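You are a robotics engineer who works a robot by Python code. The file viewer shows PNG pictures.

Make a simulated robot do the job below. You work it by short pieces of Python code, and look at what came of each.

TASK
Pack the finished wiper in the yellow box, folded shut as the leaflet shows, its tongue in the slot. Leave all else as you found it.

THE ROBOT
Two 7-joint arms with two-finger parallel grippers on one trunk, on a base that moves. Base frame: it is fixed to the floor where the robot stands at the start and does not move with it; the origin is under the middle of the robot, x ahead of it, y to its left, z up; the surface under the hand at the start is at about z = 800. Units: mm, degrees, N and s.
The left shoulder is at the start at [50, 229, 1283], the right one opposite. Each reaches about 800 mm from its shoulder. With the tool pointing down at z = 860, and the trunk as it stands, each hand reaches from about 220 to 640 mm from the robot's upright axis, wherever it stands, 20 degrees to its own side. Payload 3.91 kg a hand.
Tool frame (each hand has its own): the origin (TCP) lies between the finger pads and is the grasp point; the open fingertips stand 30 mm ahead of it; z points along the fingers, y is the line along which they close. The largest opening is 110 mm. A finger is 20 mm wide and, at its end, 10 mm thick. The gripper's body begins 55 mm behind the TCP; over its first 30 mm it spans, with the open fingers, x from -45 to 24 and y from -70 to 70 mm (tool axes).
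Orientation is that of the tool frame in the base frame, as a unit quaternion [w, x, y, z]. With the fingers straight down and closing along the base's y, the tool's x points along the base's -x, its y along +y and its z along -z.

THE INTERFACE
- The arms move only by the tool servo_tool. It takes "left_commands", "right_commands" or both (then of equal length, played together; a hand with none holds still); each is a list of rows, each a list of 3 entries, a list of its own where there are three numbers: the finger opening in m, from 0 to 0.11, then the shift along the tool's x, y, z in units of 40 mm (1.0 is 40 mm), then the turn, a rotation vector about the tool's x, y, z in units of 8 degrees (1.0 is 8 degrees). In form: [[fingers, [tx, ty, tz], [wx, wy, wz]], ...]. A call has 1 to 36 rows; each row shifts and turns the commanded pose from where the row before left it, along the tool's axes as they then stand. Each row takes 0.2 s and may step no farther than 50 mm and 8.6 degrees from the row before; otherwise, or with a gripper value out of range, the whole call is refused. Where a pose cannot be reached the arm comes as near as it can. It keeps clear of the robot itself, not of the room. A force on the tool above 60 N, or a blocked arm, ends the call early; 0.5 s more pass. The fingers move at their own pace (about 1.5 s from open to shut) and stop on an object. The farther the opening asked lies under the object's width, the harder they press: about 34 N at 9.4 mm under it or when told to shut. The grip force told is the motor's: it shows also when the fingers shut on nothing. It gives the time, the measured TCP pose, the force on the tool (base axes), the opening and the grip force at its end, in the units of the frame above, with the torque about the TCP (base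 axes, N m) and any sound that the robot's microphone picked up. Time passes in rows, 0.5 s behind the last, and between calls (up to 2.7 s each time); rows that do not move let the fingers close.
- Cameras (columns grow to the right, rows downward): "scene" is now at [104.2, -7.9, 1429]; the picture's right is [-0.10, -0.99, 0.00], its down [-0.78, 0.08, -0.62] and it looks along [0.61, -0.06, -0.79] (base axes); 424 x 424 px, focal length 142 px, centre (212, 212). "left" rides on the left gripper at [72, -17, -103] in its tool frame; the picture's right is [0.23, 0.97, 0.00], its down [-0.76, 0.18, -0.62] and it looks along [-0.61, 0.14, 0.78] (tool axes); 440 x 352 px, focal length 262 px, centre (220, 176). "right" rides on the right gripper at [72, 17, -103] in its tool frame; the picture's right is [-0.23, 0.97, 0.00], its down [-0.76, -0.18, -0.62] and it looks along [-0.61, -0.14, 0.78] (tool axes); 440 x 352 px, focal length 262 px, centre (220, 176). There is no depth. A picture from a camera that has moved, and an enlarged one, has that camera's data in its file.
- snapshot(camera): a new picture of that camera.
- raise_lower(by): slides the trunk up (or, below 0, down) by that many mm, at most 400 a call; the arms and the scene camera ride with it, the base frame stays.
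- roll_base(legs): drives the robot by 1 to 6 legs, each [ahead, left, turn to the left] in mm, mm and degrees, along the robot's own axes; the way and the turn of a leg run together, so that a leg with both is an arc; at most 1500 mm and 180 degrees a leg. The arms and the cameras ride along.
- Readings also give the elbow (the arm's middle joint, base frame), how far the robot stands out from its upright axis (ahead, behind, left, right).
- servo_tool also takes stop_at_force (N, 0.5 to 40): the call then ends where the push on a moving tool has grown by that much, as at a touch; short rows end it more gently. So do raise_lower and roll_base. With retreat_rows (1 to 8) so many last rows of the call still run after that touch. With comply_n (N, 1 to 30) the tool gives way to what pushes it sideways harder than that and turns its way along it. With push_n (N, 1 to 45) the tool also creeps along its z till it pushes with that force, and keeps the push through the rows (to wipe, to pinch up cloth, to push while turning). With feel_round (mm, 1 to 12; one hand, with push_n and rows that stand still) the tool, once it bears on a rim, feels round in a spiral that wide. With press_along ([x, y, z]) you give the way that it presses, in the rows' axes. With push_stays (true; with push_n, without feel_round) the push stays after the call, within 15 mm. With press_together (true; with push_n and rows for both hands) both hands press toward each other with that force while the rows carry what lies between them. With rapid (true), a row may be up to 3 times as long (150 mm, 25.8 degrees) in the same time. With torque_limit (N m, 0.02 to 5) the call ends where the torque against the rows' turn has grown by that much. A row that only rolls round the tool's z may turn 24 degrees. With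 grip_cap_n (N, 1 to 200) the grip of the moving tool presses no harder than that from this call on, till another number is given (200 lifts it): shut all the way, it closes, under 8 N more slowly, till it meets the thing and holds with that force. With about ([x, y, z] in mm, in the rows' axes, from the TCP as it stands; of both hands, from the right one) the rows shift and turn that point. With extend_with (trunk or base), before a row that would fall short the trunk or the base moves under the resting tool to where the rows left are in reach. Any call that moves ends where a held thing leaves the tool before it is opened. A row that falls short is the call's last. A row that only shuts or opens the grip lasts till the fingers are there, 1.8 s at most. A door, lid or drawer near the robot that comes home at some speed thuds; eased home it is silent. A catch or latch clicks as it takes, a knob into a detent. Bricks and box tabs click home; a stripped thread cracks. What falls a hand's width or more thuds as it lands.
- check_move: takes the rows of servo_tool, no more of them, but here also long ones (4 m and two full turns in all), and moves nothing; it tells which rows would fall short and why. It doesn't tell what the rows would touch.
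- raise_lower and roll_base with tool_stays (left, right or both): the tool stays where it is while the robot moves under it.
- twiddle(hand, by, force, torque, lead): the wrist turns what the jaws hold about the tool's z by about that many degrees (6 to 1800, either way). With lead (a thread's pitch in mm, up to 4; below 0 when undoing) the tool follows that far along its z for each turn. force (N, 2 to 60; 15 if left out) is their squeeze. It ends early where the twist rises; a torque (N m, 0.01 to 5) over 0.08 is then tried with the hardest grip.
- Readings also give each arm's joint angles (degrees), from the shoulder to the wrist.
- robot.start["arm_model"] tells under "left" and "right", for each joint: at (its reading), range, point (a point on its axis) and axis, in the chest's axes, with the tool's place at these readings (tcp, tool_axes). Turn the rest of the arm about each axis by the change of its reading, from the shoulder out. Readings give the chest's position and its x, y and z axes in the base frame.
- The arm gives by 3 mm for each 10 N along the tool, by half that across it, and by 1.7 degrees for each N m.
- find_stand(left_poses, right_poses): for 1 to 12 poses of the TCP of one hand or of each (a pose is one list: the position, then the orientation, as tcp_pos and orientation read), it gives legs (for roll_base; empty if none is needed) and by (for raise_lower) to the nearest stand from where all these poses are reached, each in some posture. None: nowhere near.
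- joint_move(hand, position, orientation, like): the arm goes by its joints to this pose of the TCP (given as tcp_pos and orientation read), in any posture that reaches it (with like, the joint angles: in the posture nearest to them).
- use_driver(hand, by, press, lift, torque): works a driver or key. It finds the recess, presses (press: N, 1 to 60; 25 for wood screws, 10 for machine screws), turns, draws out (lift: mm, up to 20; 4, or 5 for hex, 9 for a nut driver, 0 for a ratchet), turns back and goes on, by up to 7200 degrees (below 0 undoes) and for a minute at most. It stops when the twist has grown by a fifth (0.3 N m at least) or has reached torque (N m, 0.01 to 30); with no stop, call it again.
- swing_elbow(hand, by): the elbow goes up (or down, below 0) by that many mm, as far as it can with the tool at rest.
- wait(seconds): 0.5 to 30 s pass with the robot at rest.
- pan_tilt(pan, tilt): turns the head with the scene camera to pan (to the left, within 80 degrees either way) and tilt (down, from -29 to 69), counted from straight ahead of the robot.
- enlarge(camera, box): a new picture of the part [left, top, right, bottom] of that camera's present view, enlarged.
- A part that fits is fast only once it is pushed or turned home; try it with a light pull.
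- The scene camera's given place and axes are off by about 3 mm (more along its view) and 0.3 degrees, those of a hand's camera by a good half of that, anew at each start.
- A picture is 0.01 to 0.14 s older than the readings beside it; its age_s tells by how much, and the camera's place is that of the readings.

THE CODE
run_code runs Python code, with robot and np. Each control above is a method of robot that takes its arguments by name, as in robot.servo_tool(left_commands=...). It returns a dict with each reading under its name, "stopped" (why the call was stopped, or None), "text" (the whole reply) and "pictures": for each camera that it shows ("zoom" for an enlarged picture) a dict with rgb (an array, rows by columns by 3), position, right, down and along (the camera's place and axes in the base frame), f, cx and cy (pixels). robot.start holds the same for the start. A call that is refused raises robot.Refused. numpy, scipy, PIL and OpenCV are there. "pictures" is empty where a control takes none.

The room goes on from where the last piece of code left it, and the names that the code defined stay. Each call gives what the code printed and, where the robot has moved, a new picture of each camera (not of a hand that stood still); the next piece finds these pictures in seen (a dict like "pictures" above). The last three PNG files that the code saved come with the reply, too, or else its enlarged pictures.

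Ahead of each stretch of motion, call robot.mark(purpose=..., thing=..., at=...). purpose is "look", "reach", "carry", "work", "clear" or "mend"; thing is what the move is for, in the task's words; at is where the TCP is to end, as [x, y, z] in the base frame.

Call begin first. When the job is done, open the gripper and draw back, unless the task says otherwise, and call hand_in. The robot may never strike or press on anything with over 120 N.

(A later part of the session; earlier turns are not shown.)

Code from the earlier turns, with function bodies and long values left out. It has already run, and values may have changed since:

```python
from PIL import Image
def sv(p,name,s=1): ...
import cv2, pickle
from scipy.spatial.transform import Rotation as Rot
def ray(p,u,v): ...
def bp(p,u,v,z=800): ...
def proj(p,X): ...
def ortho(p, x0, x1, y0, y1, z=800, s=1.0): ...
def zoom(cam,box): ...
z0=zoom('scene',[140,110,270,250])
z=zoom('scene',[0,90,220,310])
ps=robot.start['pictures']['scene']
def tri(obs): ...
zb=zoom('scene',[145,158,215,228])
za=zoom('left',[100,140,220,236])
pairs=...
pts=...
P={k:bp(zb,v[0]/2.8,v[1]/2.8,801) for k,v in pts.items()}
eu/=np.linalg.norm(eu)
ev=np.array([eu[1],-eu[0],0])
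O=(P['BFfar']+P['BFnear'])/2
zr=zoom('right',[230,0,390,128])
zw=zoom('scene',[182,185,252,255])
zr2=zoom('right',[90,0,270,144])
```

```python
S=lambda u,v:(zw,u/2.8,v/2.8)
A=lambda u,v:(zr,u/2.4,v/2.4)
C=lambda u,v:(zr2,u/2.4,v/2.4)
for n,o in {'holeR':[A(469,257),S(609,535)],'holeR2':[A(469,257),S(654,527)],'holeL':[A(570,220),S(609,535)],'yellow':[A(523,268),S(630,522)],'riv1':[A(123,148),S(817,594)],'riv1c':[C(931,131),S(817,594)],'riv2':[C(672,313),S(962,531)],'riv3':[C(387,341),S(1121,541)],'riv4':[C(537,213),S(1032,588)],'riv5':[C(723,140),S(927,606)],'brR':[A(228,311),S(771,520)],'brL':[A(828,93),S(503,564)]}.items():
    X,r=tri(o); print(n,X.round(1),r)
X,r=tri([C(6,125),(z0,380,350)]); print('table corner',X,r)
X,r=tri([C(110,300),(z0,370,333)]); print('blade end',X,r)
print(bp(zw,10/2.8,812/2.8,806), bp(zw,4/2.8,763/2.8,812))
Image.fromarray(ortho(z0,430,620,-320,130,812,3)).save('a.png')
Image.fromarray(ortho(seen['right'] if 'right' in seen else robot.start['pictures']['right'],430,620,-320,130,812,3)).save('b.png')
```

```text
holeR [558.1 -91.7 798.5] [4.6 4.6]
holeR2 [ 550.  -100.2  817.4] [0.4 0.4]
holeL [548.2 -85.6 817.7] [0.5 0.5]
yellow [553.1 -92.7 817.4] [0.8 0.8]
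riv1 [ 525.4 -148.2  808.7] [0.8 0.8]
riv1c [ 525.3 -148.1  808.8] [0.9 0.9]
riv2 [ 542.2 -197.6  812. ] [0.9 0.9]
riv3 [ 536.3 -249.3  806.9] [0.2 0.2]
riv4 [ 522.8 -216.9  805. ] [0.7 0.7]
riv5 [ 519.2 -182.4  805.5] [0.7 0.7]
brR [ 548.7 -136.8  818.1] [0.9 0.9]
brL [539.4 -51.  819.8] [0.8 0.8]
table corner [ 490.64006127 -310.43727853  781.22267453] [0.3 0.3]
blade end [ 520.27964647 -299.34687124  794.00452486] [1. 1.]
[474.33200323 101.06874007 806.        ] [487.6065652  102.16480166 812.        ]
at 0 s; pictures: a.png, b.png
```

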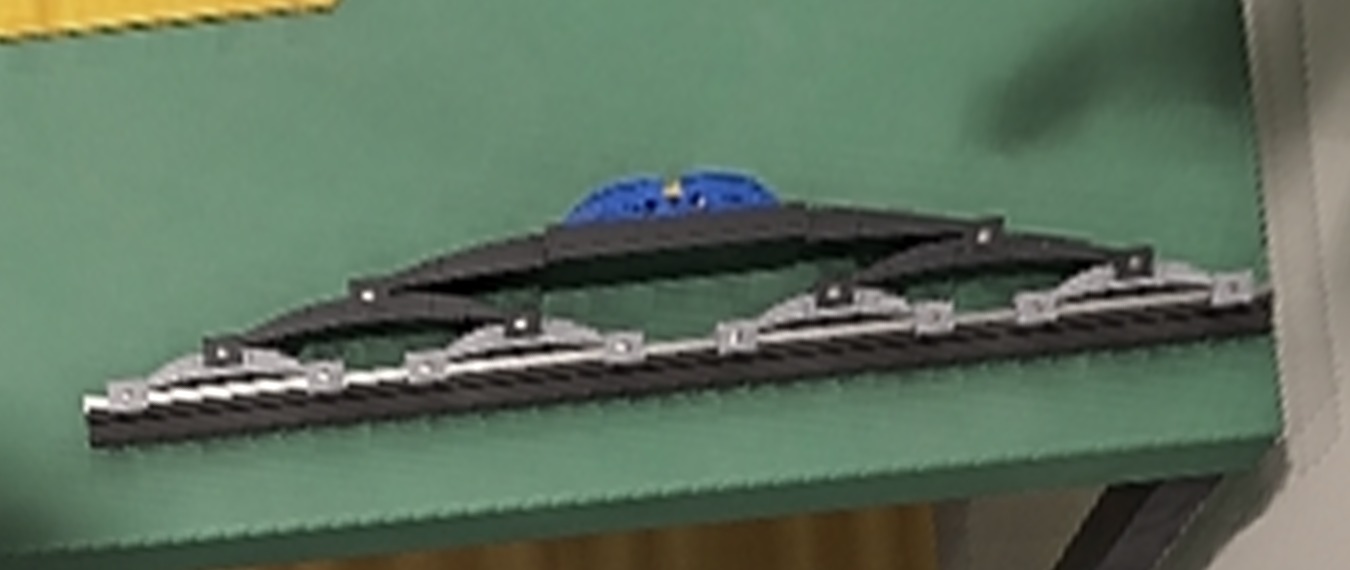

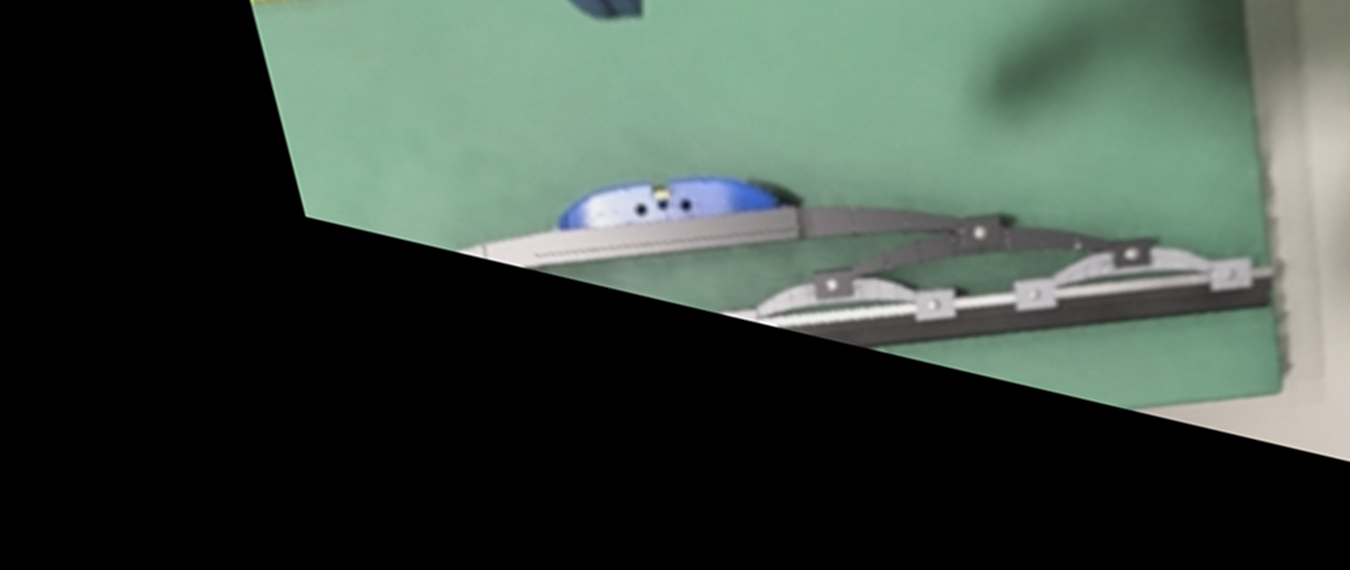

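```python
def q2R(q): return Rot.from_quat([q[1],q[2],q[3],q[0]]).as_matrix()
def R2q(R):
    q=Rot.from_matrix(R).as_quat(); return [q[3],q[0],q[1],q[2]]
def rot(ax,deg):
    ax=np.asarray(ax,float); return Rot.from_rotvec(ax/np.linalg.norm(ax)*np.radians(deg)).as_matrix()
UP=np.array([0,0,1.])
c0=bp(zr,523/2.4,268/2.4,818)
b1=bp(zr,215/2.4,246/2.4,816); b2=bp(zr,821/2.4,18/2.4,816)
wl=(b2-b1)/np.linalg.norm(b2-b1); wa=np.cross(wl,UP); print(c0,wl,wa,(b1+b2)/2,np.linalg.norm(b2-b1))
for n,(p,u,v),z in [('adtop',A(548,290),818),('adtop2',A(400,338),817),('brin',A(520,131),816),('brout',A(520,207),818),('spine',A(100,85),804),('claw',A(335,17),805),('lip',C(480,140),801),('spine2',C(630,185),804),('endR',C(125,340),803)]:
    X=bp(p,u,v,z); print(n,round((X-c0)@wa,1),round((X-c0)@wl,1))
for n,(p,u,v),z in [('adtop',S(630,509),818),('brin',S(640,566),816),('spine',S(660,648),804),('lip',S(665,694),801),('endL',S(6,785),803)]:
    X=bp(p,u,v,z); print(n,round((X-c0)@wa,1),round((X-c0)@wl,1))
AM=robot.start['arm_model']
def fk(hand,q,full=False):
    m=AM[hand]; R=np.eye(3); t=np.zeros(3); pts=[];axs=[]
    for i in range(7):
        a=np.array(m['axis'][i]); p=np.array(m['point'][i])
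        pts.append(R@p+t); axs.append(R@a)
        Ri=rot(a,q[i]-m['at'][i]); t=R@(p-Ri@p)+t; R=R@Ri
    P=R@np.array(m['tcp'])+t; RR=R@np.array(m['tool_axes']).T
    return (P,RR,np.array(pts),np.array(axs)) if full else (P,RR)
print(fk('right',AM['right']['at']))
ST=dict(robot.start)
def pose(h): return np.array(ST[h+'_tcp_pos'],float), q2R(ST[h+'_orientation'])
def upd(r,show=True):
    for k,v in r.items():
        if k not in('pictures','text'): ST[k]=v
    if show:
        print('t',r.get('time_s'),'stopped:',r.get('stopped'))
        for h in('left','right'):
            if h+'_tcp_pos' in r: print(' ',h,r[h+'_tcp_pos'],'F',r[h+'_ft_force'],'M',r[h+'_moment'],'w',r[h+'_width'],'g',r[h+'_grasp_force'],'q',r[h+'_joint angles'])
        for l in r['text'].split('\n'):
            if not any(l.startswith(k) for k in('time_s','left_','right_','trunk travel','robot x','stands out','chest','head pan')): print('  |',l)
    return r
def rows_from(p0,R0,traj):
    rows=[];p=p0;R=R0
    for (p1,R1,w) in traj:
        t=R.T@(p1-p)/40; rv=np.degrees(Rot.from_matrix(R.T@R1).as_rotvec())/8
        rows.append([float(np.clip(w/1000,0,0.11)),[float(x) for x in t],[float(x) for x in rv]]); p=p1;R=R1
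    return rows
def slerp(R0,R1,s): return R0@Rot.from_rotvec(s*Rot.from_matrix(R0.T@R1).as_rotvec()).as_matrix()
def ang(R0,R1): return np.degrees(np.linalg.norm(Rot.from_matrix(R0.T@R1).as_rotvec()))
def path(wps,v=35,w=7.5,n=None,blend=0.35,ease=True):
    # wps: list of (p,R,width[,vscale]); corners rounded; gives poses for each row (without the first)
    L=[max(np.linalg.norm(b[0]-a[0])/(v*(b[3] if len(b)>3 else 1)),ang(a[1],b[1])/w,0.3) for a,b in zip(wps[:-1],wps[1:])]
    T=np.concatenate([[0],np.cumsum(L)]); 
    def at(t):
        t=min(max(t,0),T[-1]); i=min(np.searchsorted(T,t,side='right')-1,len(L)-1); s=(t-T[i])/L[i]; a,b=wps[i],wps[i+1]
        return a[0]+(b[0]-a[0])*s, slerp(a[1],b[1],s), a[2]+(b[2]-a[2])*s
    hw=1.0 if ease else 0.0
    tot=T[-1]+2*hw*0.999
    N=n or int(np.ceil(tot))
    out=[]
    for k in range(1,N+1):
        t=-hw+(T[-1]+2*hw)*k/N
        S_=[at(t+d) for d in np.linspace(-hw,hw,9)]
        out.append((np.mean([s[0] for s in S_],0),Rot.from_matrix([s[1] for s in S_]).mean().as_matrix(),float(np.mean([s[2] for s in S_]))))
    out[-1]=(np.array(wps[-1][0],float),wps[-1][1],wps[-1][2])
    return out
def Rtool(z,y):
    z=np.array(z,float); z/=np.linalg.norm(z); y=np.array(y,float); y=y-z*(y@z); y/=np.linalg.norm(y)
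    return np.stack([np.cross(y,z),y,z],1)
```

```text
[553.49327938 -92.1689719  818.        ] [-0.10640714  0.99432264  0.        ] [ 0.99432264  0.10640714 -0.        ] [535.82459891 -93.51037891 816.        ] 86.52713599086874
adtop 4.3 3.2
adtop2 3.9 -18.9
brin -17.7 2.4
brout -8.4 0.6
spine -41.6 -52.9
claw -38.6 -18.5
lip -56.6 -125.4
spine2 -42.1 -103.2
endR -49.2 -200.9
adtop 3.4 -2.0
brin -17.5 -0.2
spine -40.9 -1.3
lip -55.7 0.8
endL -46.9 201.3
(array([ 549.1, -182.6, -281.4]), array([[-1.e+00,  3.e-04, -4.e-04],
       [ 3.e-04,  1.e+00, -1.e-04],
       [ 4.e-04, -1.e-04, -1.e+00]]))
at 0 s; pictures: none, as the robot has not moved
```

```python
z=zoom('scene',[215,160,315,300]); sv(z,'a.png',2.5); zz=z
g=c0-6.7*wa; g[2]=834
Rg=Rtool([0,0,-1],-wa); print(Rg)
p0,R0=pose('right')
tr=path([(p0,R0,110),(g+[0,0,60],Rg,34)],v=30)
rows=rows_from(p0,R0,tr); print(len(rows))
print(robot.check_move(right_commands=rows)['text'])
```

```text
[[ 0.10640714 -0.99432264  0.        ]
 [-0.99432264 -0.10640714  0.        ]
 [ 0.          0.         -1.        ]]
15
every row is in reach
at 0 s; pictures: scene, a.png
```

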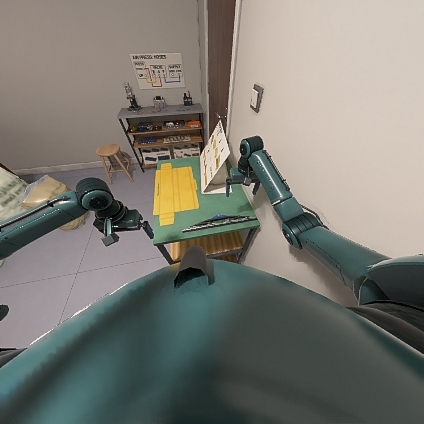

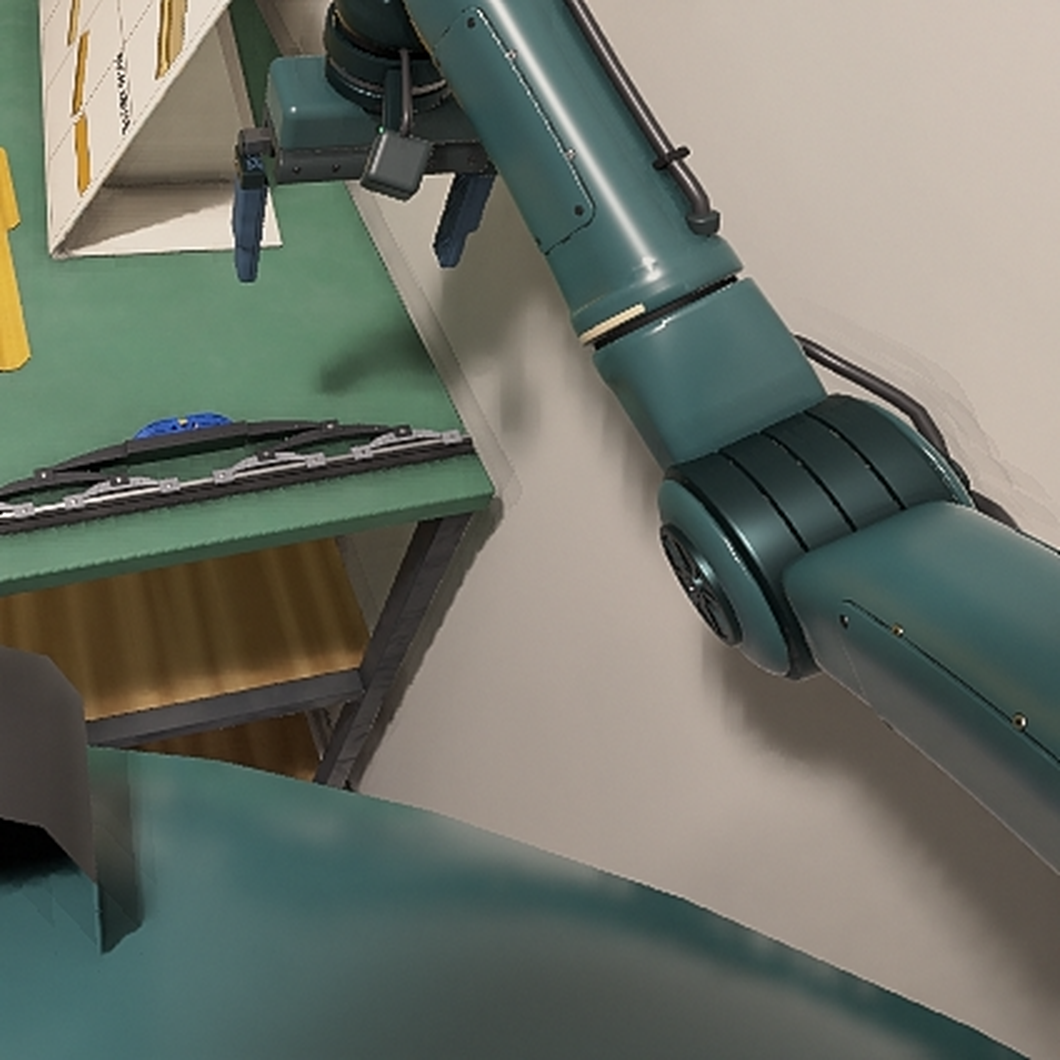

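```python
robot.mark(purpose="reach",thing="wiper",at=[float(x) for x in g])
r=upd(robot.servo_tool(right_commands=rows))
print(r['right_elbow'],r['stands out'],r['chest position'])
pr=r['pictures']['right']
def draw(p,pts,name,s=2.5,lines=()):
    im=cv2.resize(p['rgb'],None,fx=s,fy=s,interpolation=cv2.INTER_CUBIC).copy()
    for X in pts:
        u,v=proj(p,X)*s; cv2.circle(im,(int(round(u)),int(round(v))),3,(255,0,0),-1)
    for a,b in lines:
        ua=proj(p,a)*s; ub=proj(p,b)*s; cv2.line(im,tuple(int(round(x)) for x in ua),tuple(int(round(x)) for x in ub),(255,0,0),1,cv2.LINE_AA)
    Image.fromarray(im).save(name)
pts=[c0,c0+4.3*wa,c0-17.7*wa,c0-41*wa+[0,0,-14]]
draw(pr,pts,'a.png')
```

```text
t 3.9 stopped: None
  left [372.5, 240.9, 1001.3] F [-0.3, -0.4, 0.4] M [-0.02, 0.02, -0.02] w 110.0 g 0.0 q [49.2, 57.6, -60.6, 120.9, 69.1, -95.0, 56.9]
  right [548.3, -94.0, 893.8] F [-0.5, -0.6, 0.0] M [-0.01, 0.02, -0.02] w 33.7 g 0.0 q [49.4, 7.3, -49.0, 57.8, 38.6, -91.6, -61.5]
  | right joints allow a turn about the tool's z of: [260.0, -120.0]
[294.2, -253.2, 1090.8] [606.0, 295.0, 551.0, 328.0] [0.1, 0.3, 1282.5]
Traceback (most recent call last):
  File "code10", line 5, in <module>
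    pr=r['pictures']['right']
       ~~~~~~~~~~~~~^^^^^^^^^
KeyError: 'right'
at 4 s; pictures: scene, right
```

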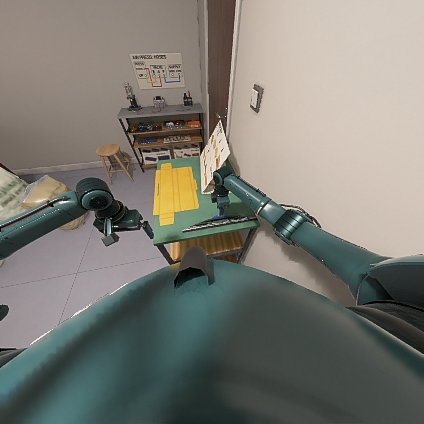

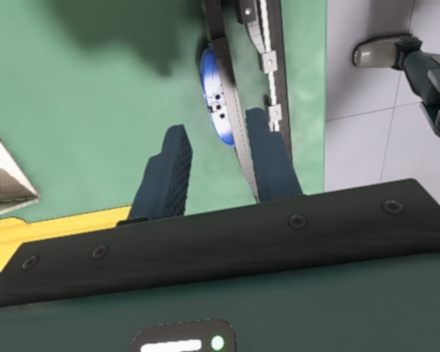

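```python
def draw(p,pts,name,s=2.5,lines=()):
    im=cv2.resize(p['rgb'],None,fx=s,fy=s,interpolation=cv2.INTER_CUBIC).copy()
    for X in pts:
        u,v=proj(p,X)*s; cv2.circle(im,(int(round(u)),int(round(v))),3,(255,0,0),-1)
    for a,b in lines:
        ua=proj(p,a)*s; ub=proj(p,b)*s; cv2.line(im,tuple(int(round(x)) for x in ua),tuple(int(round(x)) for x in ub),(255,0,0),1,cv2.LINE_AA)
    Image.fromarray(im).save(name)
print(r['pictures'].keys())
pr=seen['right']
z=zoom('right',[150,30,310,158])
pts=[c0,c0+4.3*wa,c0-17.7*wa,c0-41*wa+[0,0,-14]]
p,R=pose('right')
for sx in(-10,10):
    for sy in(-17,17): pts.append(p+R@np.array([sx,sy,30]))
draw(z,pts,'a.png',2.4); zr3=z
z=zoom('right',[300,0,440,140]); sv(z,'b.png',2)
print(bp(pr,352,57,20),bp(pr,415,45,60))
```

```text
dict_keys([])
[113.02107296 130.41638482  20.        ] [-66.70156738 106.2472775   60.        ]
at 4 s; pictures: a.png, b.png
```

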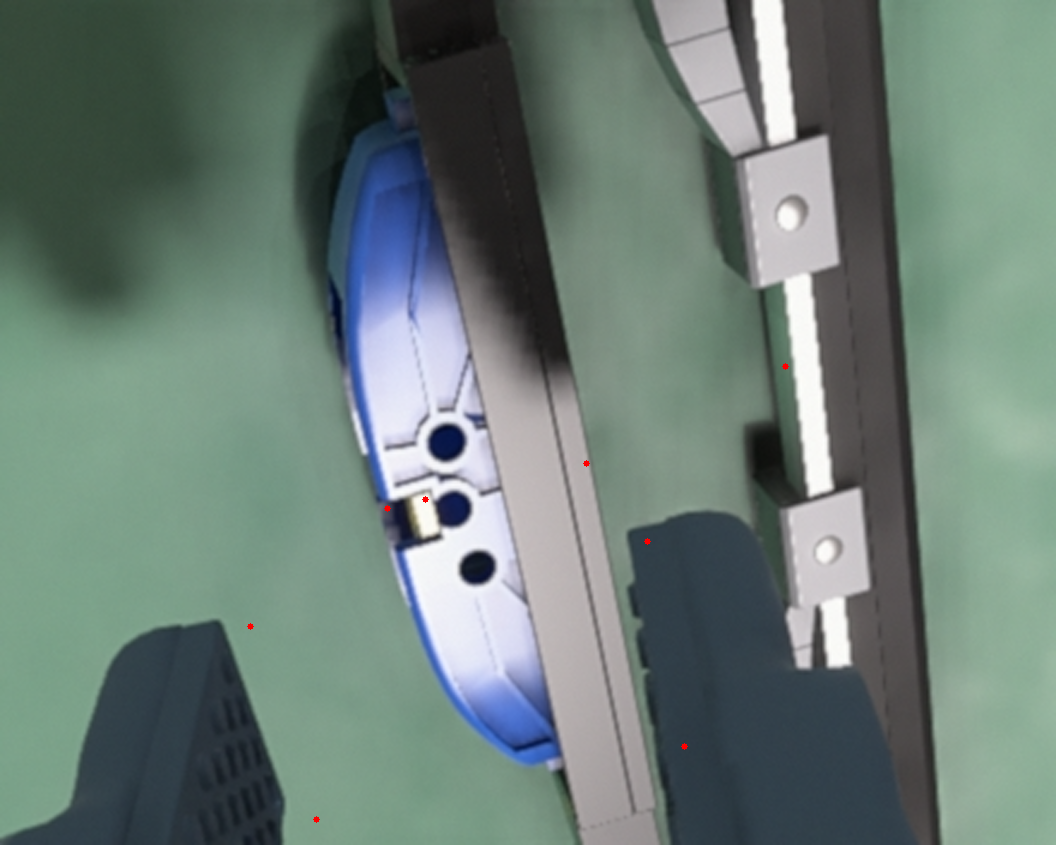

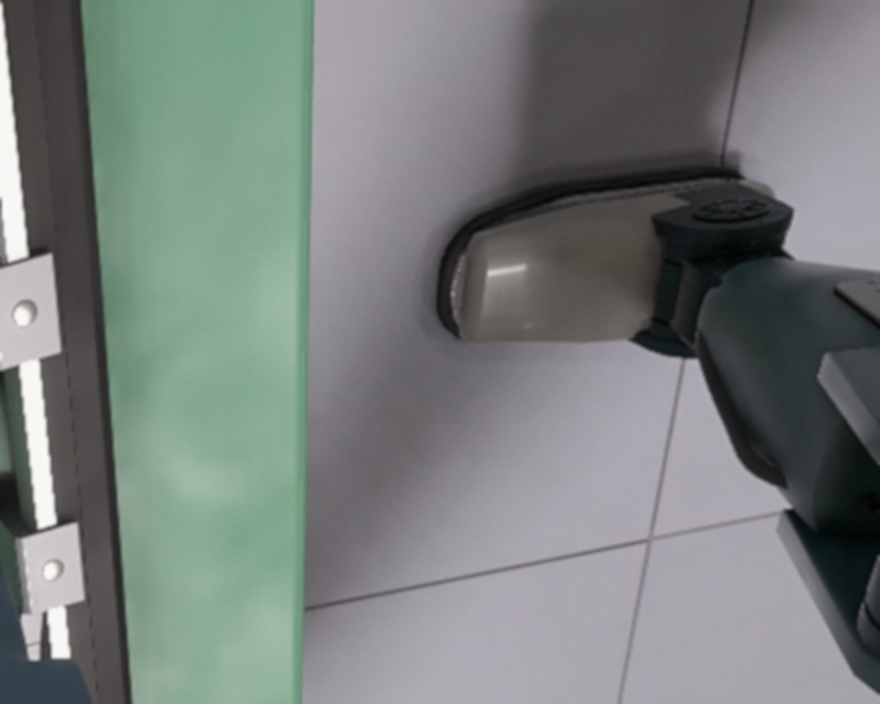

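```python
def go(h,wps,v=35,w=7.5,n=None,extra=None,show=True,start=None,**kw):
    p,R=start if start is not None else pose(h)
    tr=path([(p,R,WID[h])]+list(wps),v=v,w=w,n=n)
    if extra: tr+=extra
    rows=rows_from(p,R,tr)
    WID[h]=tr[-1][2]
    return upd(robot.servo_tool(**{h+'_commands':rows},**kw),show)
WID={'left':110,'right':34}
g2=g-2*wa; g2[2]=835
r=go('right',[(g2,Rg,34)],v=20,extra=[(g2,Rg,0)],grip_cap_n=25)
```

```text
t 6.2 stopped: None
  left [372.5, 240.9, 1001.3] F [0.4, -0.5, -0.9] M [-0.02, 0.01, 0.04] w 110.0 g 0.2 q [49.2, 57.6, -60.6, 120.9, 69.1, -95.0, 56.9]
  right [544.6, -94.6, 835.2] F [0.5, 0.0, 0.1] M [-0.01, -0.04, 0.01] w 22.1 g 21.9 q [47.2, 4.4, -50.2, 47.8, 37.1, -82.1, -64.9]
  | right joints allow a turn about the tool's z of: [260.0, -110.0]
at 6 s; pictures: scene, right
```

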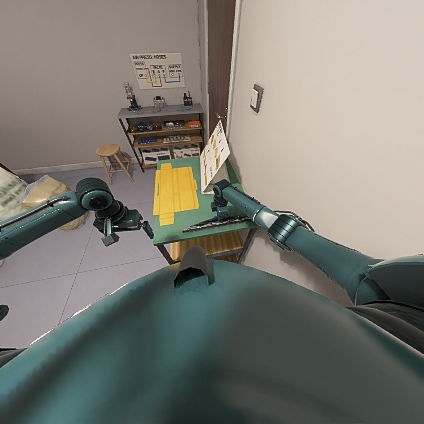

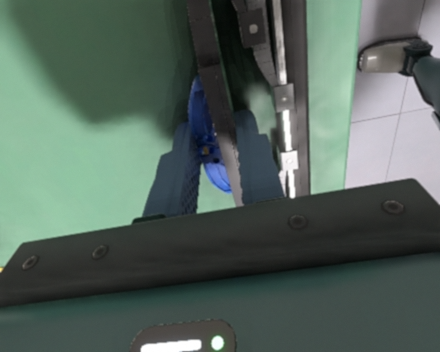

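```python
WID['right']=0
p,R=pose('right')
Rc=Rtool([0,0,-1],[-1,0,0])
robot.mark(purpose="carry",thing="wiper",at=[470,-40,930])
r=go('right',[(p+[0,3,45],R,0),(np.array([470,-40,930.]),Rc,0)],v=25,extra=[(np.array([470,-40,930.]),Rc,0)]*0)
print(r['right_elbow'],r['stands out'])
```

```text
t 8.0 stopped: stopped in row 7 (right hand): the held thing left the tool; the commanded pose is now the measured one
  left [373.0, 240.6, 1001.2] F [-0.1, 0.2, -0.4] M [0.0, 0.01, 0.01] w 110.0 g 0.0 q [49.2, 57.6, -60.6, 120.9, 69.1, -95.0, 56.9]
  right [497.1, -56.9, 912.4] F [-0.1, 0.3, 0.4] M [0.02, 0.02, 0.0] w 0.1 g 26.0 q [43.8, 7.6, -49.0, 73.7, 36.7, -99.6, -48.3]
  | right joints allow a turn about the tool's z of: [210.0, -140.0]
  | stopped in row 7 (right hand): the held thing left the tool; the commanded pose is now the measured one
[273.0, -256.5, 1070.5] [555.0, 295.0, 550.0, 327.0]
at 8 s; pictures: scene, right
```

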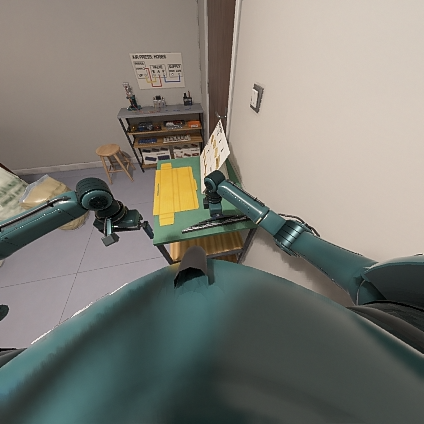

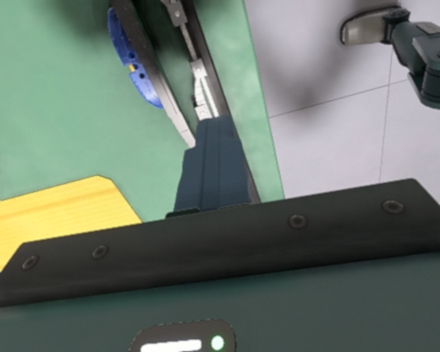

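```python
zr4=zoom('right',[90,0,250,128]); sv(zr4,'a.png',2.4)
zw2=zoom('scene',[180,185,250,255]); sv(zw2,'b.png',2.8)
# heights from the first two hand-camera views
T=lambda u,v:(zr3,u/2.4,v/2.4)
for n,o in {'holeR':[A(469,257),T(446,441)],'holeL':[A(570,220),T(478,567)],'brR':[A(228,311),T(411,66)],'brR2':[A(215,246),T(510,38)],'brL':[A(828,93),T(581,828)]}.items():
    X,r_=tri(o); print(n,X.round(1),r_)
```

```text
holeR [ 549.8 -100.2  821.4] [0.7 0.7]
holeL [548.2 -85.7 821.5] [0.7 0.7]
brR [ 548.4 -135.8  822.7] [0.6 0.6]
brR2 [ 539.3 -136.7  821.9] [0.5 0.5]
brL [539.9 -51.  822.8] [0.6 0.6]
at 8 s; pictures: a.png, b.png
```

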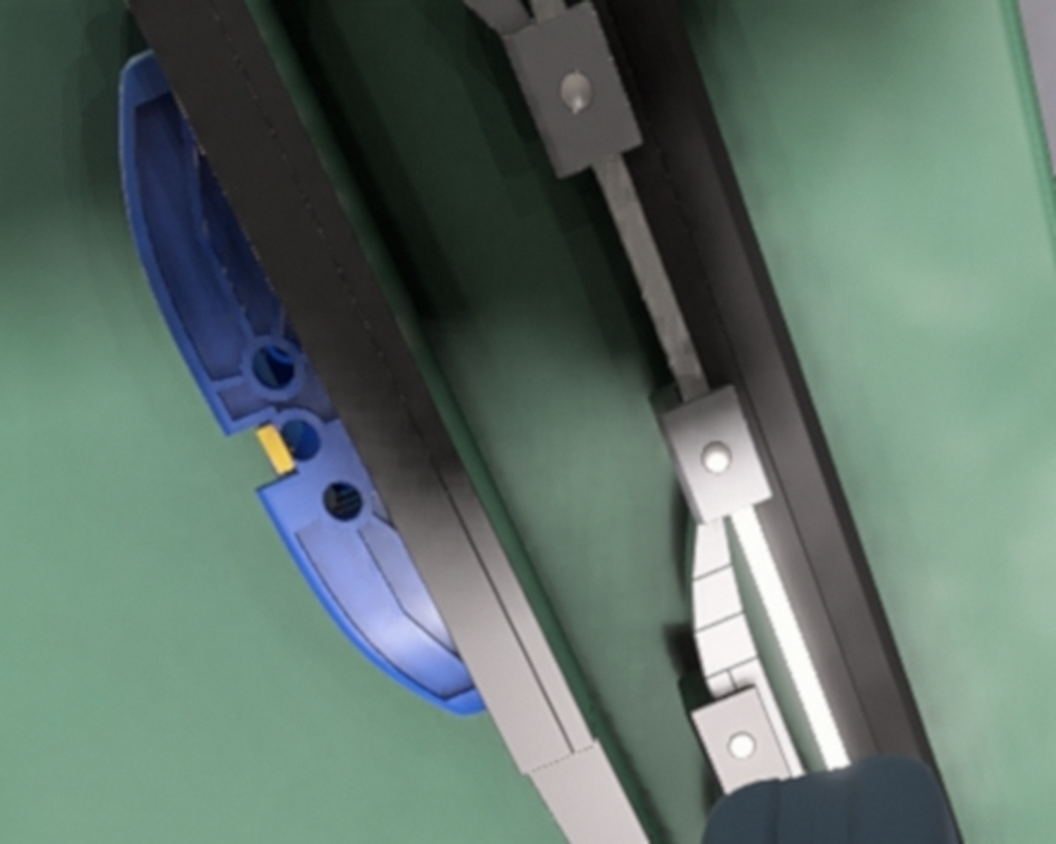

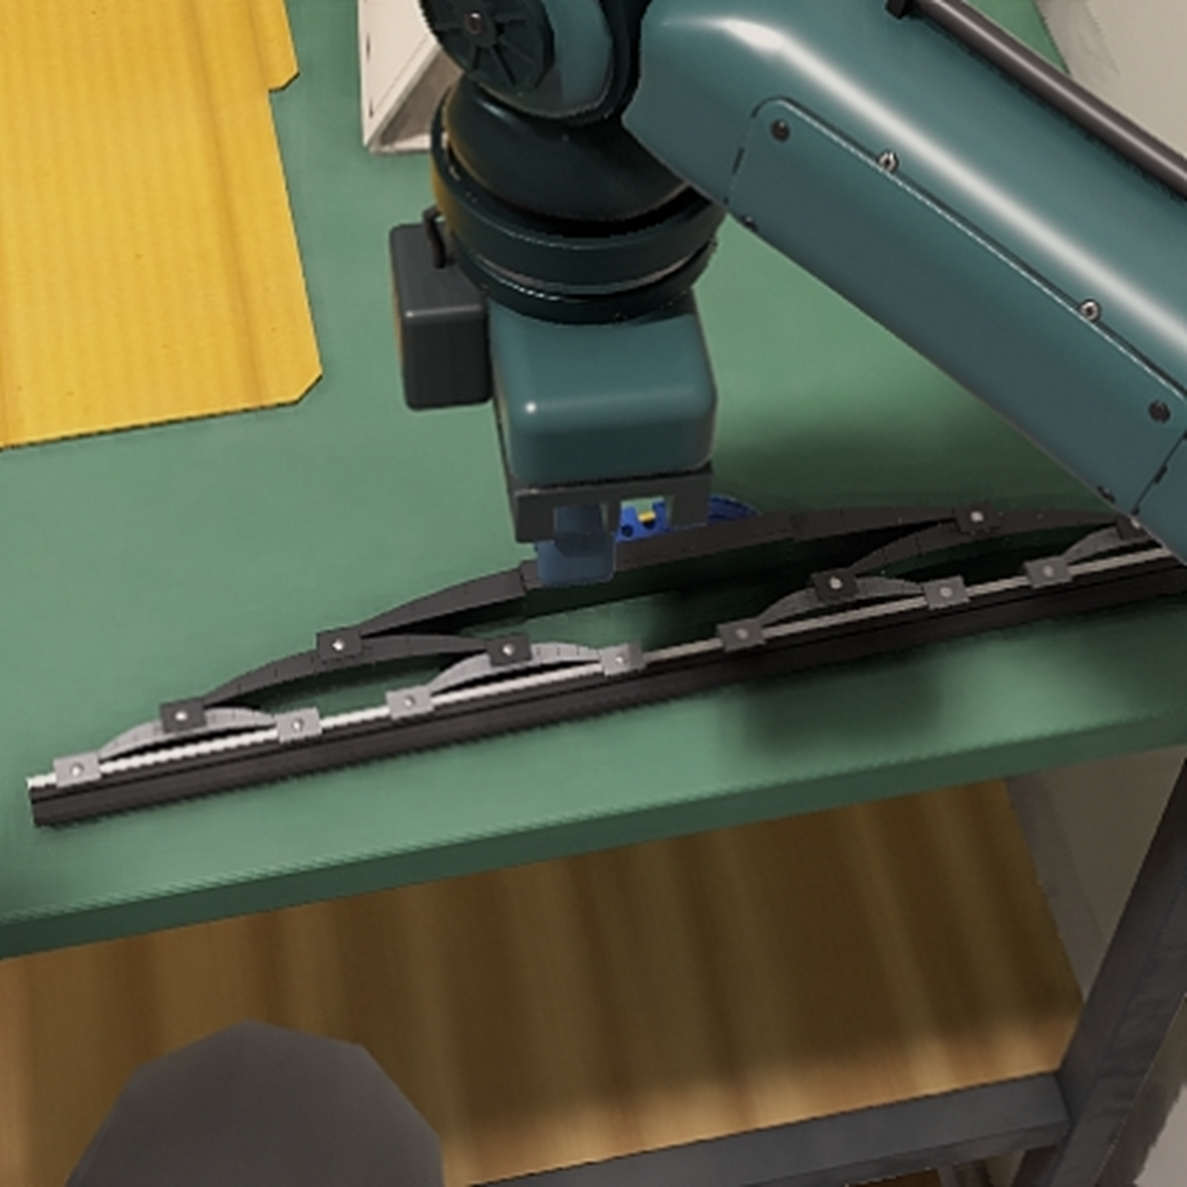

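```python
import os,glob
print(sorted(os.listdir('.')))
f=sorted(glob.glob('*right*.png')); print(f)
im=Image.open(f[-2]); print(im.info)
im.crop((130,50,330,210)).resize((1200,960),Image.LANCZOS).point(lambda x:int(255*(x/255)**0.6)).save('a.png')
S2=lambda u,v:(zw2,u/2.8,v/2.8)
D=lambda u,v:(zr4,u/2.4,v/2.4)
for n,o in {'holeL':[D(342,501),S2(627,530)],'yellow':[D(275,449),S2(646,517)],'clawR':[D(576,91),S2(741,634)],'clawL':[D(716,458),S2(620,659)],'riv':[D(741,745),S2(508,650)],'brL':[D(526,773),S2(521,564)]}.items():
    X,r_=tri(o); print(n,X.round(1),r_)
```

```text
['.link', '.mark', '.new', '.shown', 'a.png', 'b.png', 'c.png', 'l.png', 'leaf_a.png', 'leaf_b.png', 'now.json', 'o.png', 'pics', 'printed.txt', 'w.png']
[]
Traceback (most recent call last):
  File "code15", line 5, in <module>
    im=Image.open(f[-2]); print(im.info)
                  ~^^^^
IndexError: list index out of range
at 8 s; pictures: none, as the robot has not moved
```

```python
f=sorted(glob.glob('pics/*right*.png')); print(f)
im=Image.open(f[-2]).convert('RGB')
im.crop((130,50,330,210)).resize((1200,960),Image.LANCZOS).point(lambda x:int(255*(x/255)**0.6)).save('a.png')
S2=lambda u,v:(zw2,u/2.8,v/2.8)
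D=lambda u,v:(zr4,u/2.4,v/2.4)
for n,o in {'holeL':[D(342,501),S2(627,530)],'yellow':[D(275,449),S2(646,517)],'clawR':[D(576,91),S2(741,634)],'clawL':[D(716,458),S2(620,659)],'riv':[D(741,745),S2(508,650)],'brL':[D(526,773),S2(521,564)]}.items():
    X,r_=tri(o); print(n,X.round(1),r_)
```

```text
['pics/000_right.png', 'pics/001_right.png', 'pics/025_right.png', 'pics/027_right.png', 'pics/031_right.png', 'pics/033_right.png']
holeL [551.8 -80.3 817.9] [1.8 1.8]
yellow [557.1 -86.9 816.9] [1.9 1.9]
clawR [ 517.3 -111.8  804.3] [1.7 1.7]
clawL [511.7 -73.3 805.4] [1.7 1.7]
riv [516.5 -39.2 809. ] [1.7 1.7]
brL [541.1 -45.7 819.9] [2. 2.]
at 8 s; pictures: a.png
```

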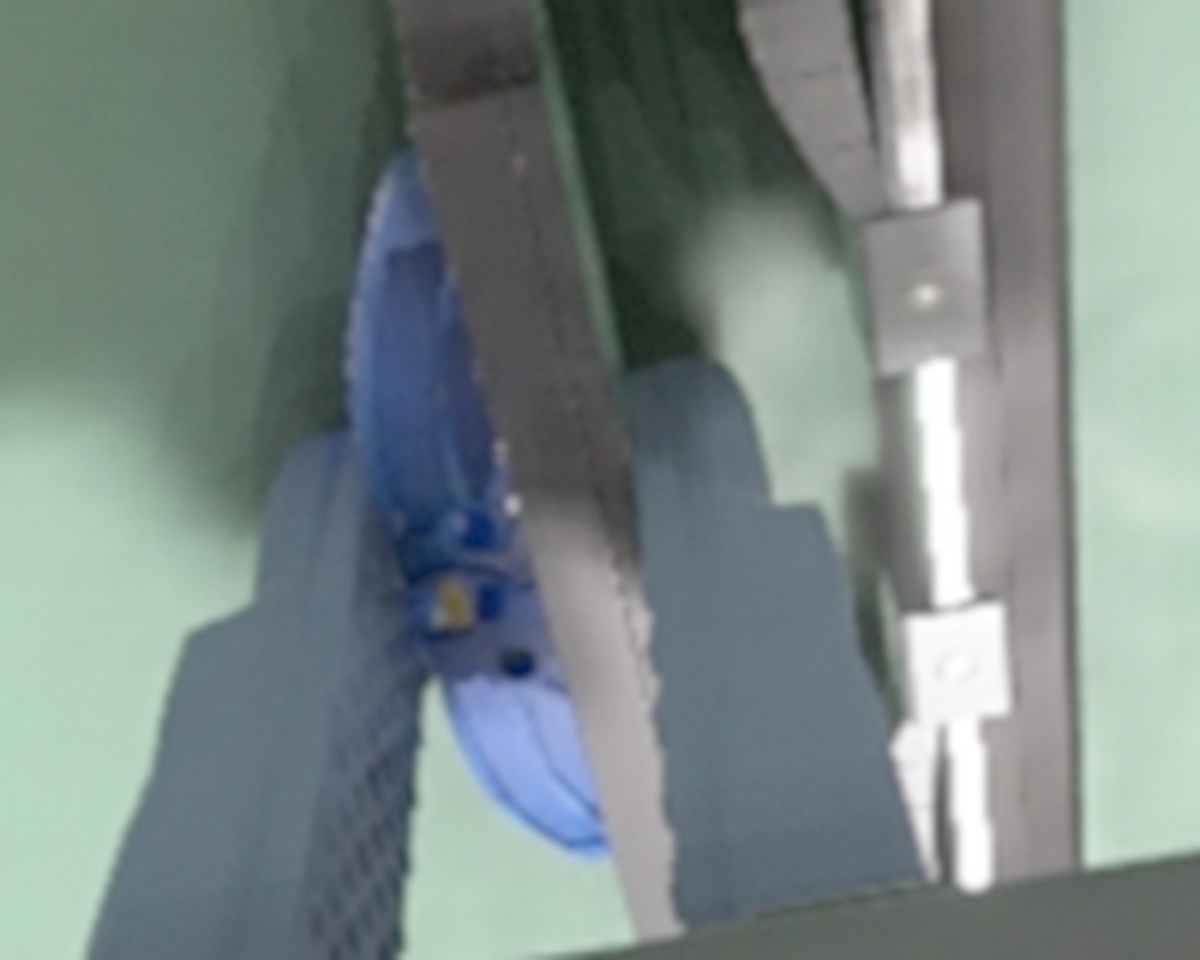

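```python
im=Image.open('pics/031_right.png'); print(im.info)
def hand_cam(h,p,R):
    s=1 if h=='right' else -1
    p0,R0=np.array(robot.start[h+'_tcp_pos']),q2R(robot.start[h+'_orientation'])
    c=robot.start['pictures'][h]
    return dict(position=p+R@(R0.T@(c['position']-p0)),right=R@R0.T@c['right'],down=R@R0.T@c['down'],along=R@R0.T@c['along'],f=c['f'],cx=c['cx'],cy=c['cy'])
pg=hand_cam('right',np.array([544.6,-94.6,835.2]),Rg)
G=lambda u,v:(pg,130+u/6,50+v/6)
for z in (805,810,815,820,825):
    a=bp(*G(925,293),z); b=bp(*G(957,668),z); h1=bp(*G(466,528),z); h2=bp(*G(516,662),z); e=bp(*G(412,110),z); 
    print(z,'claws',np.linalg.norm(a-b).round(1),a.round(1),b.round(1),'holes',np.linalg.norm(h1-h2).round(1),h2.round(1),'end-holeL',((h2-e)@wl).round(1))
print(bp(*T(791,213),809),bp(*T(827,549),809))
print(bp(*D(576,91),809),bp(*D(716,458),809))
for z in (805,810,815,820,825): print(z,np.linalg.norm(bp(*T(411,66),z)-bp(*T(581,828),z)),np.linalg.norm(bp(*A(228,311),z)-bp(*A(828,93),z)),np.linalg.norm(bp(*S(771,520),z)-bp(*S(503,564),z)))
```

```text
{}
805 claws 41.3 [ 508.1 -108.3  805. ] [503.8 -67.2 805. ] holes 16.5 [548.9 -73.7 805. ] end-holeL 55.2
810 claws 39.7 [ 509.1 -110.5  810. ] [504.9 -70.9 810. ] holes 15.9 [548.4 -77.2 810. ] end-holeL 53.2
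815 claws 38.2 [ 510.1 -112.6  815. ] [506.1 -74.7 815. ] holes 15.3 [547.9 -80.7 815. ] end-holeL 51.1
820 claws 36.6 [ 511.1 -114.8  820. ] [507.2 -78.4 820. ] holes 14.7 [547.3 -84.1 820. ] end-holeL 49.0
825 claws 35.1 [ 512.1 -117.   825. ] [508.4 -82.1 825. ] holes 14.0 [546.8 -87.6 825. ] end-holeL 46.9
[ 512.57206401 -114.21567492  809.        ] [508.76775997 -76.40126184 809.        ]
[ 517.40647873 -110.76016746  809.        ] [512.24477308 -72.85958594 809.        ]
805 93.86232725304264 90.77437466564679 88.10623406425691
810 91.4103333331617 89.25742321735726 87.40025462463946
815 88.95833941328077 87.74047176906768 86.69427518502204
820 86.50634549339982 86.2235203207781 85.9882957454046
825 84.05435157351887 84.70656887248859 85.28231630578713
at 8 s; pictures: none, as the robot has not moved
```

```python
CAMOFF={'right':np.array([0,2.1,0.]),'left':np.zeros(3)}
def fix(pic,h):
    # shift a hand camera's given place by the offset found from the fingertips
    q=dict(pic); c=robot.start['pictures'][h]; R0=q2R(robot.start[h+'_orientation'])
    M=np.stack([c['right'],c['down'],c['along']],1); M2=np.stack([pic['right'],pic['down'],pic['along']],1)
    q['position']=pic['position']+M2@M.T@R0@CAMOFF[h]; return q
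z4=fix(zr4,'right'); D=lambda u,v:(z4,u/2.4,v/2.4)
c1=bp(*D(275,449),821); a=bp(*D(246,0),820); b=bp(*D(598,741),820)
wl=(b-a)/np.linalg.norm(b-a); wa=np.cross(wl,UP)
print(c1,wl,(a-c1)@wa,(bp(*D(245,462),821)-c1)@wa,(bp(*D(650,285),808)-c1)@wa)
hc=bp(*D(299,438),821); print(hc)
mid=((a-c1)@wa+(bp(*D(245,462),821)-c1)@wa)/2
g=c1+wa*(mid+1)+wl*((hc-c1)@wl); g[2]=838; print(g)
Rg=Rtool([0,0,-1],-wa)
robot.mark(purpose="mend",thing="wiper",at=[float(g[0]),float(g[1]),831])
r=go('right',[(g+[0,0,38],Rg,36),(g,Rg,36,0.7)],v=22,grip_cap_n=200)
```

```text
[554.98762799 -86.4664768  821.        ] [-0.1393742   0.99023979  0.        ] -18.455750723816404 3.783266549080386 -42.432984969175614
[552.00349437 -87.03679692 821.        ]
[548.73397378 -87.49697518 838.        ]
t 10.1 stopped: None
  left [372.5, 240.9, 1001.3] F [-0.8, 0.1, 0.6] M [-0.02, -0.04, -0.02] w 110.0 g 0.1 q [49.2, 57.6, -60.6, 120.9, 69.1, -95.0, 56.9]
  right [550.2, -86.6, 839.8] F [0.6, -0.1, 0.3] M [0.01, 0.03, 0.02] w 36.4 g 0.0 q [48.4, 3.1, -50.4, 46.1, 36.9, -82.0, -66.6]
  | right joints allow a turn about the tool's z of: [260.0, -110.0]
at 10 s; pictures: scene, right
```

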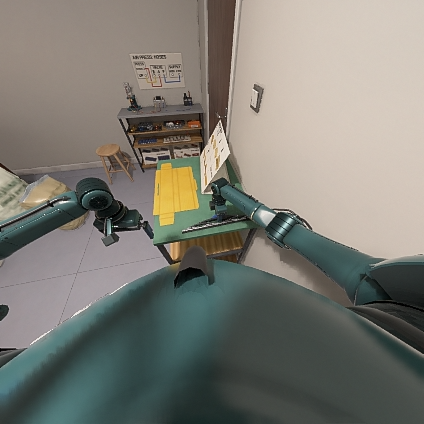

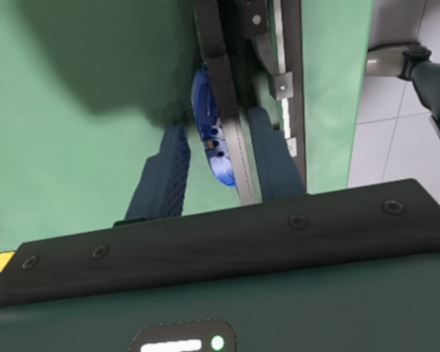

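```python
rows=[[0.036,[0,0,1.5/40],[0,0,0]]]*12
r=upd(robot.servo_tool(right_commands=rows,stop_at_force=3))
z=zoom('right',[150,40,320,200]); sv(z,'a.png',2.4)
```

```text
t 12.4 stopped: stopped in row 9 (right hand): the force on the tool changed by as much as was asked; the commanded pose now lies on the row's line, as far along as the tool got
  left [372.4, 240.9, 1001.3] F [0.5, 0.7, -1.6] M [-0.01, -0.02, -0.02] w 110.0 g 0.0 q [49.2, 57.6, -60.6, 120.9, 69.1, -95.0, 56.9]
  right [549.6, -85.5, 830.9] F [-0.6, 0.3, 0.2] M [-0.03, 0.01, 0.0] w 36.4 g 0.2 q [48.3, 2.2, -50.6, 43.6, 36.7, -80.2, -67.2]
  | right joints allow a turn about the tool's z of: [260.0, -110.0]
  | stopped in row 9 (right hand): the force on the tool changed by as much as was asked; the commanded pose now lies on the row's line, as far along as the tool got
at 12 s; pictures: scene, right, a.png
```

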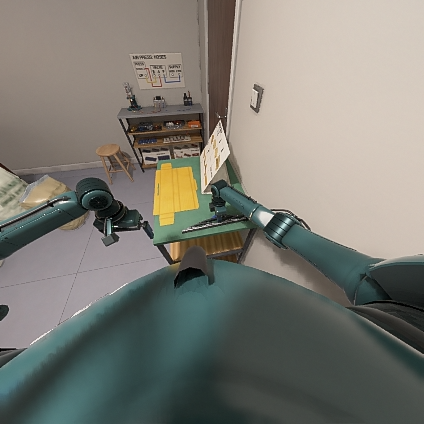

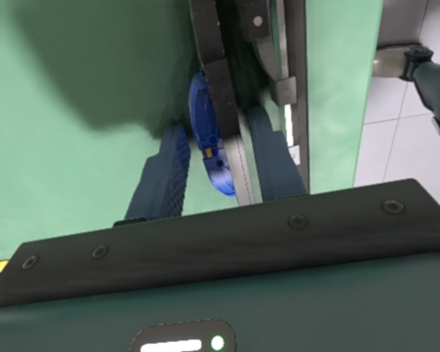

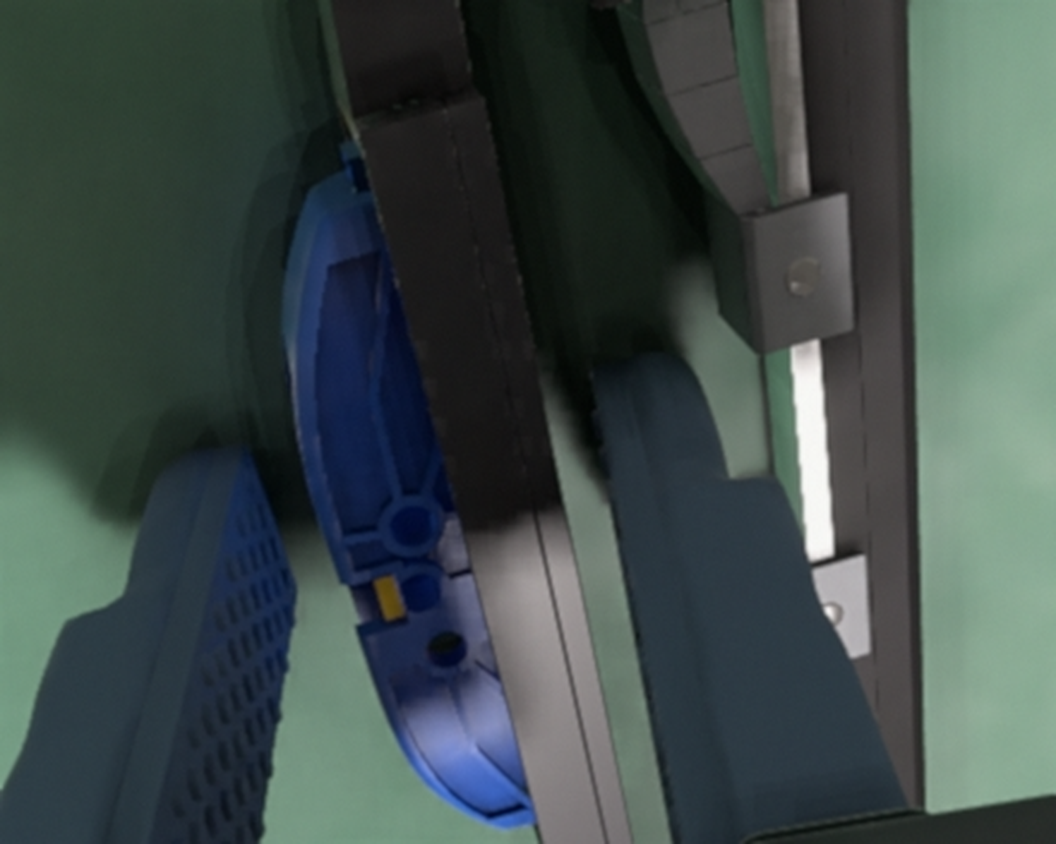

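```python
rows=[[0.0,[0,0,0],[0,0,0]]]
r=upd(robot.servo_tool(right_commands=rows))
pa=robot.snapshot(camera='right')['pictures']['right']
rows=[[0.0,[0,0,-3/40],[0,0,0]]]*4+[[0.0,[0,0,0],[0,0,0]]]*3
r=upd(robot.servo_tool(right_commands=rows))
z=zoom('right',[150,40,320,200]); sv(z,'a.png',2.4)
WID['right']=0
```

```text
t 12.9 stopped: None
  left [372.4, 240.9, 1001.4] F [0.1, 0.1, -1.0] M [0.0, 0.01, -0.02] w 110.0 g 0.0 q [49.2, 57.6, -60.6, 120.9, 69.1, -95.0, 56.9]
  right [549.2, -85.6, 830.8] F [-1.4, -0.6, -0.1] M [0.01, 0.05, -0.02] w 21.4 g 33.8 q [48.3, 2.2, -50.6, 43.6, 36.7, -80.3, -67.2]
  | right joints allow a turn about the tool's z of: [260.0, -110.0]
t 14.4 stopped: None
  left [372.6, 240.9, 1001.3] F [0.5, 0.3, 0.7] M [0.03, -0.01, 0.04] w 110.0 g 0.0 q [49.2, 57.6, -60.6, 120.9, 69.1, -95.0, 56.9]
  right [548.8, -88.4, 840.9] F [0.1, -1.2, -1.2] M [0.0, 0.01, 0.04] w 21.8 g 33.9 q [48.3, 3.2, -50.3, 46.6, 36.8, -82.3, -66.4]
  | right joints allow a turn about the tool's z of: [260.0, -110.0]
at 14 s; pictures: scene, right, a.png
```

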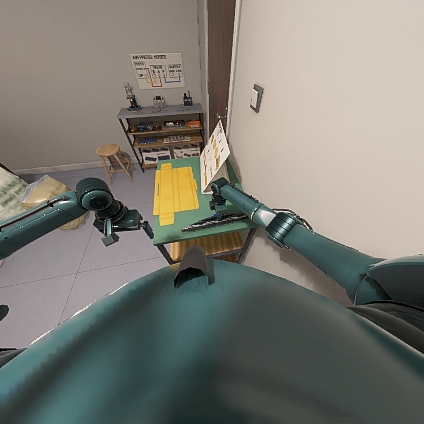

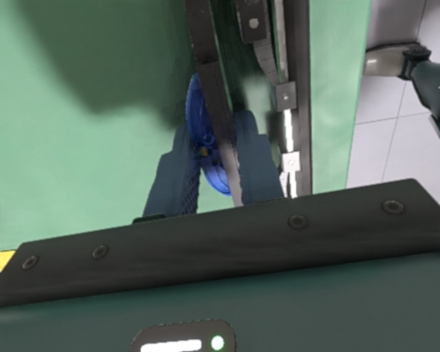

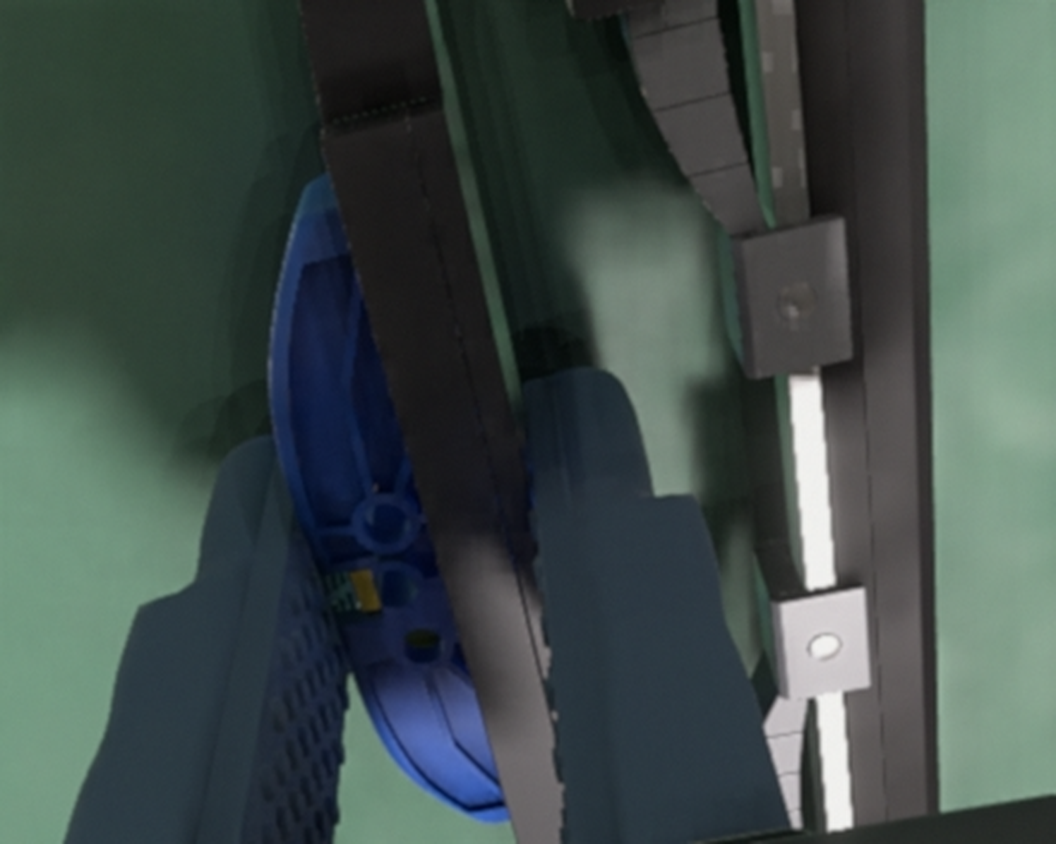

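```python
pb=robot.snapshot(camera='right')['pictures']['right']
def crop(p,box,s=4,g=0.6):
    return np.array(Image.fromarray(p['rgb']).crop(box).resize(((box[2]-box[0])*s,(box[3]-box[1])*s),Image.LANCZOS).point(lambda x:int(255*(x/255)**g)))
Image.fromarray(np.hstack([crop(pa,(160,0,330,210)),crop(pb,(160,0,330,210))])).save('a.png')
z=zoom('scene',[178,190,258,245]); sv(z,'b.png',2.5)
```

```text
at 14 s; pictures: a.png, b.png
```

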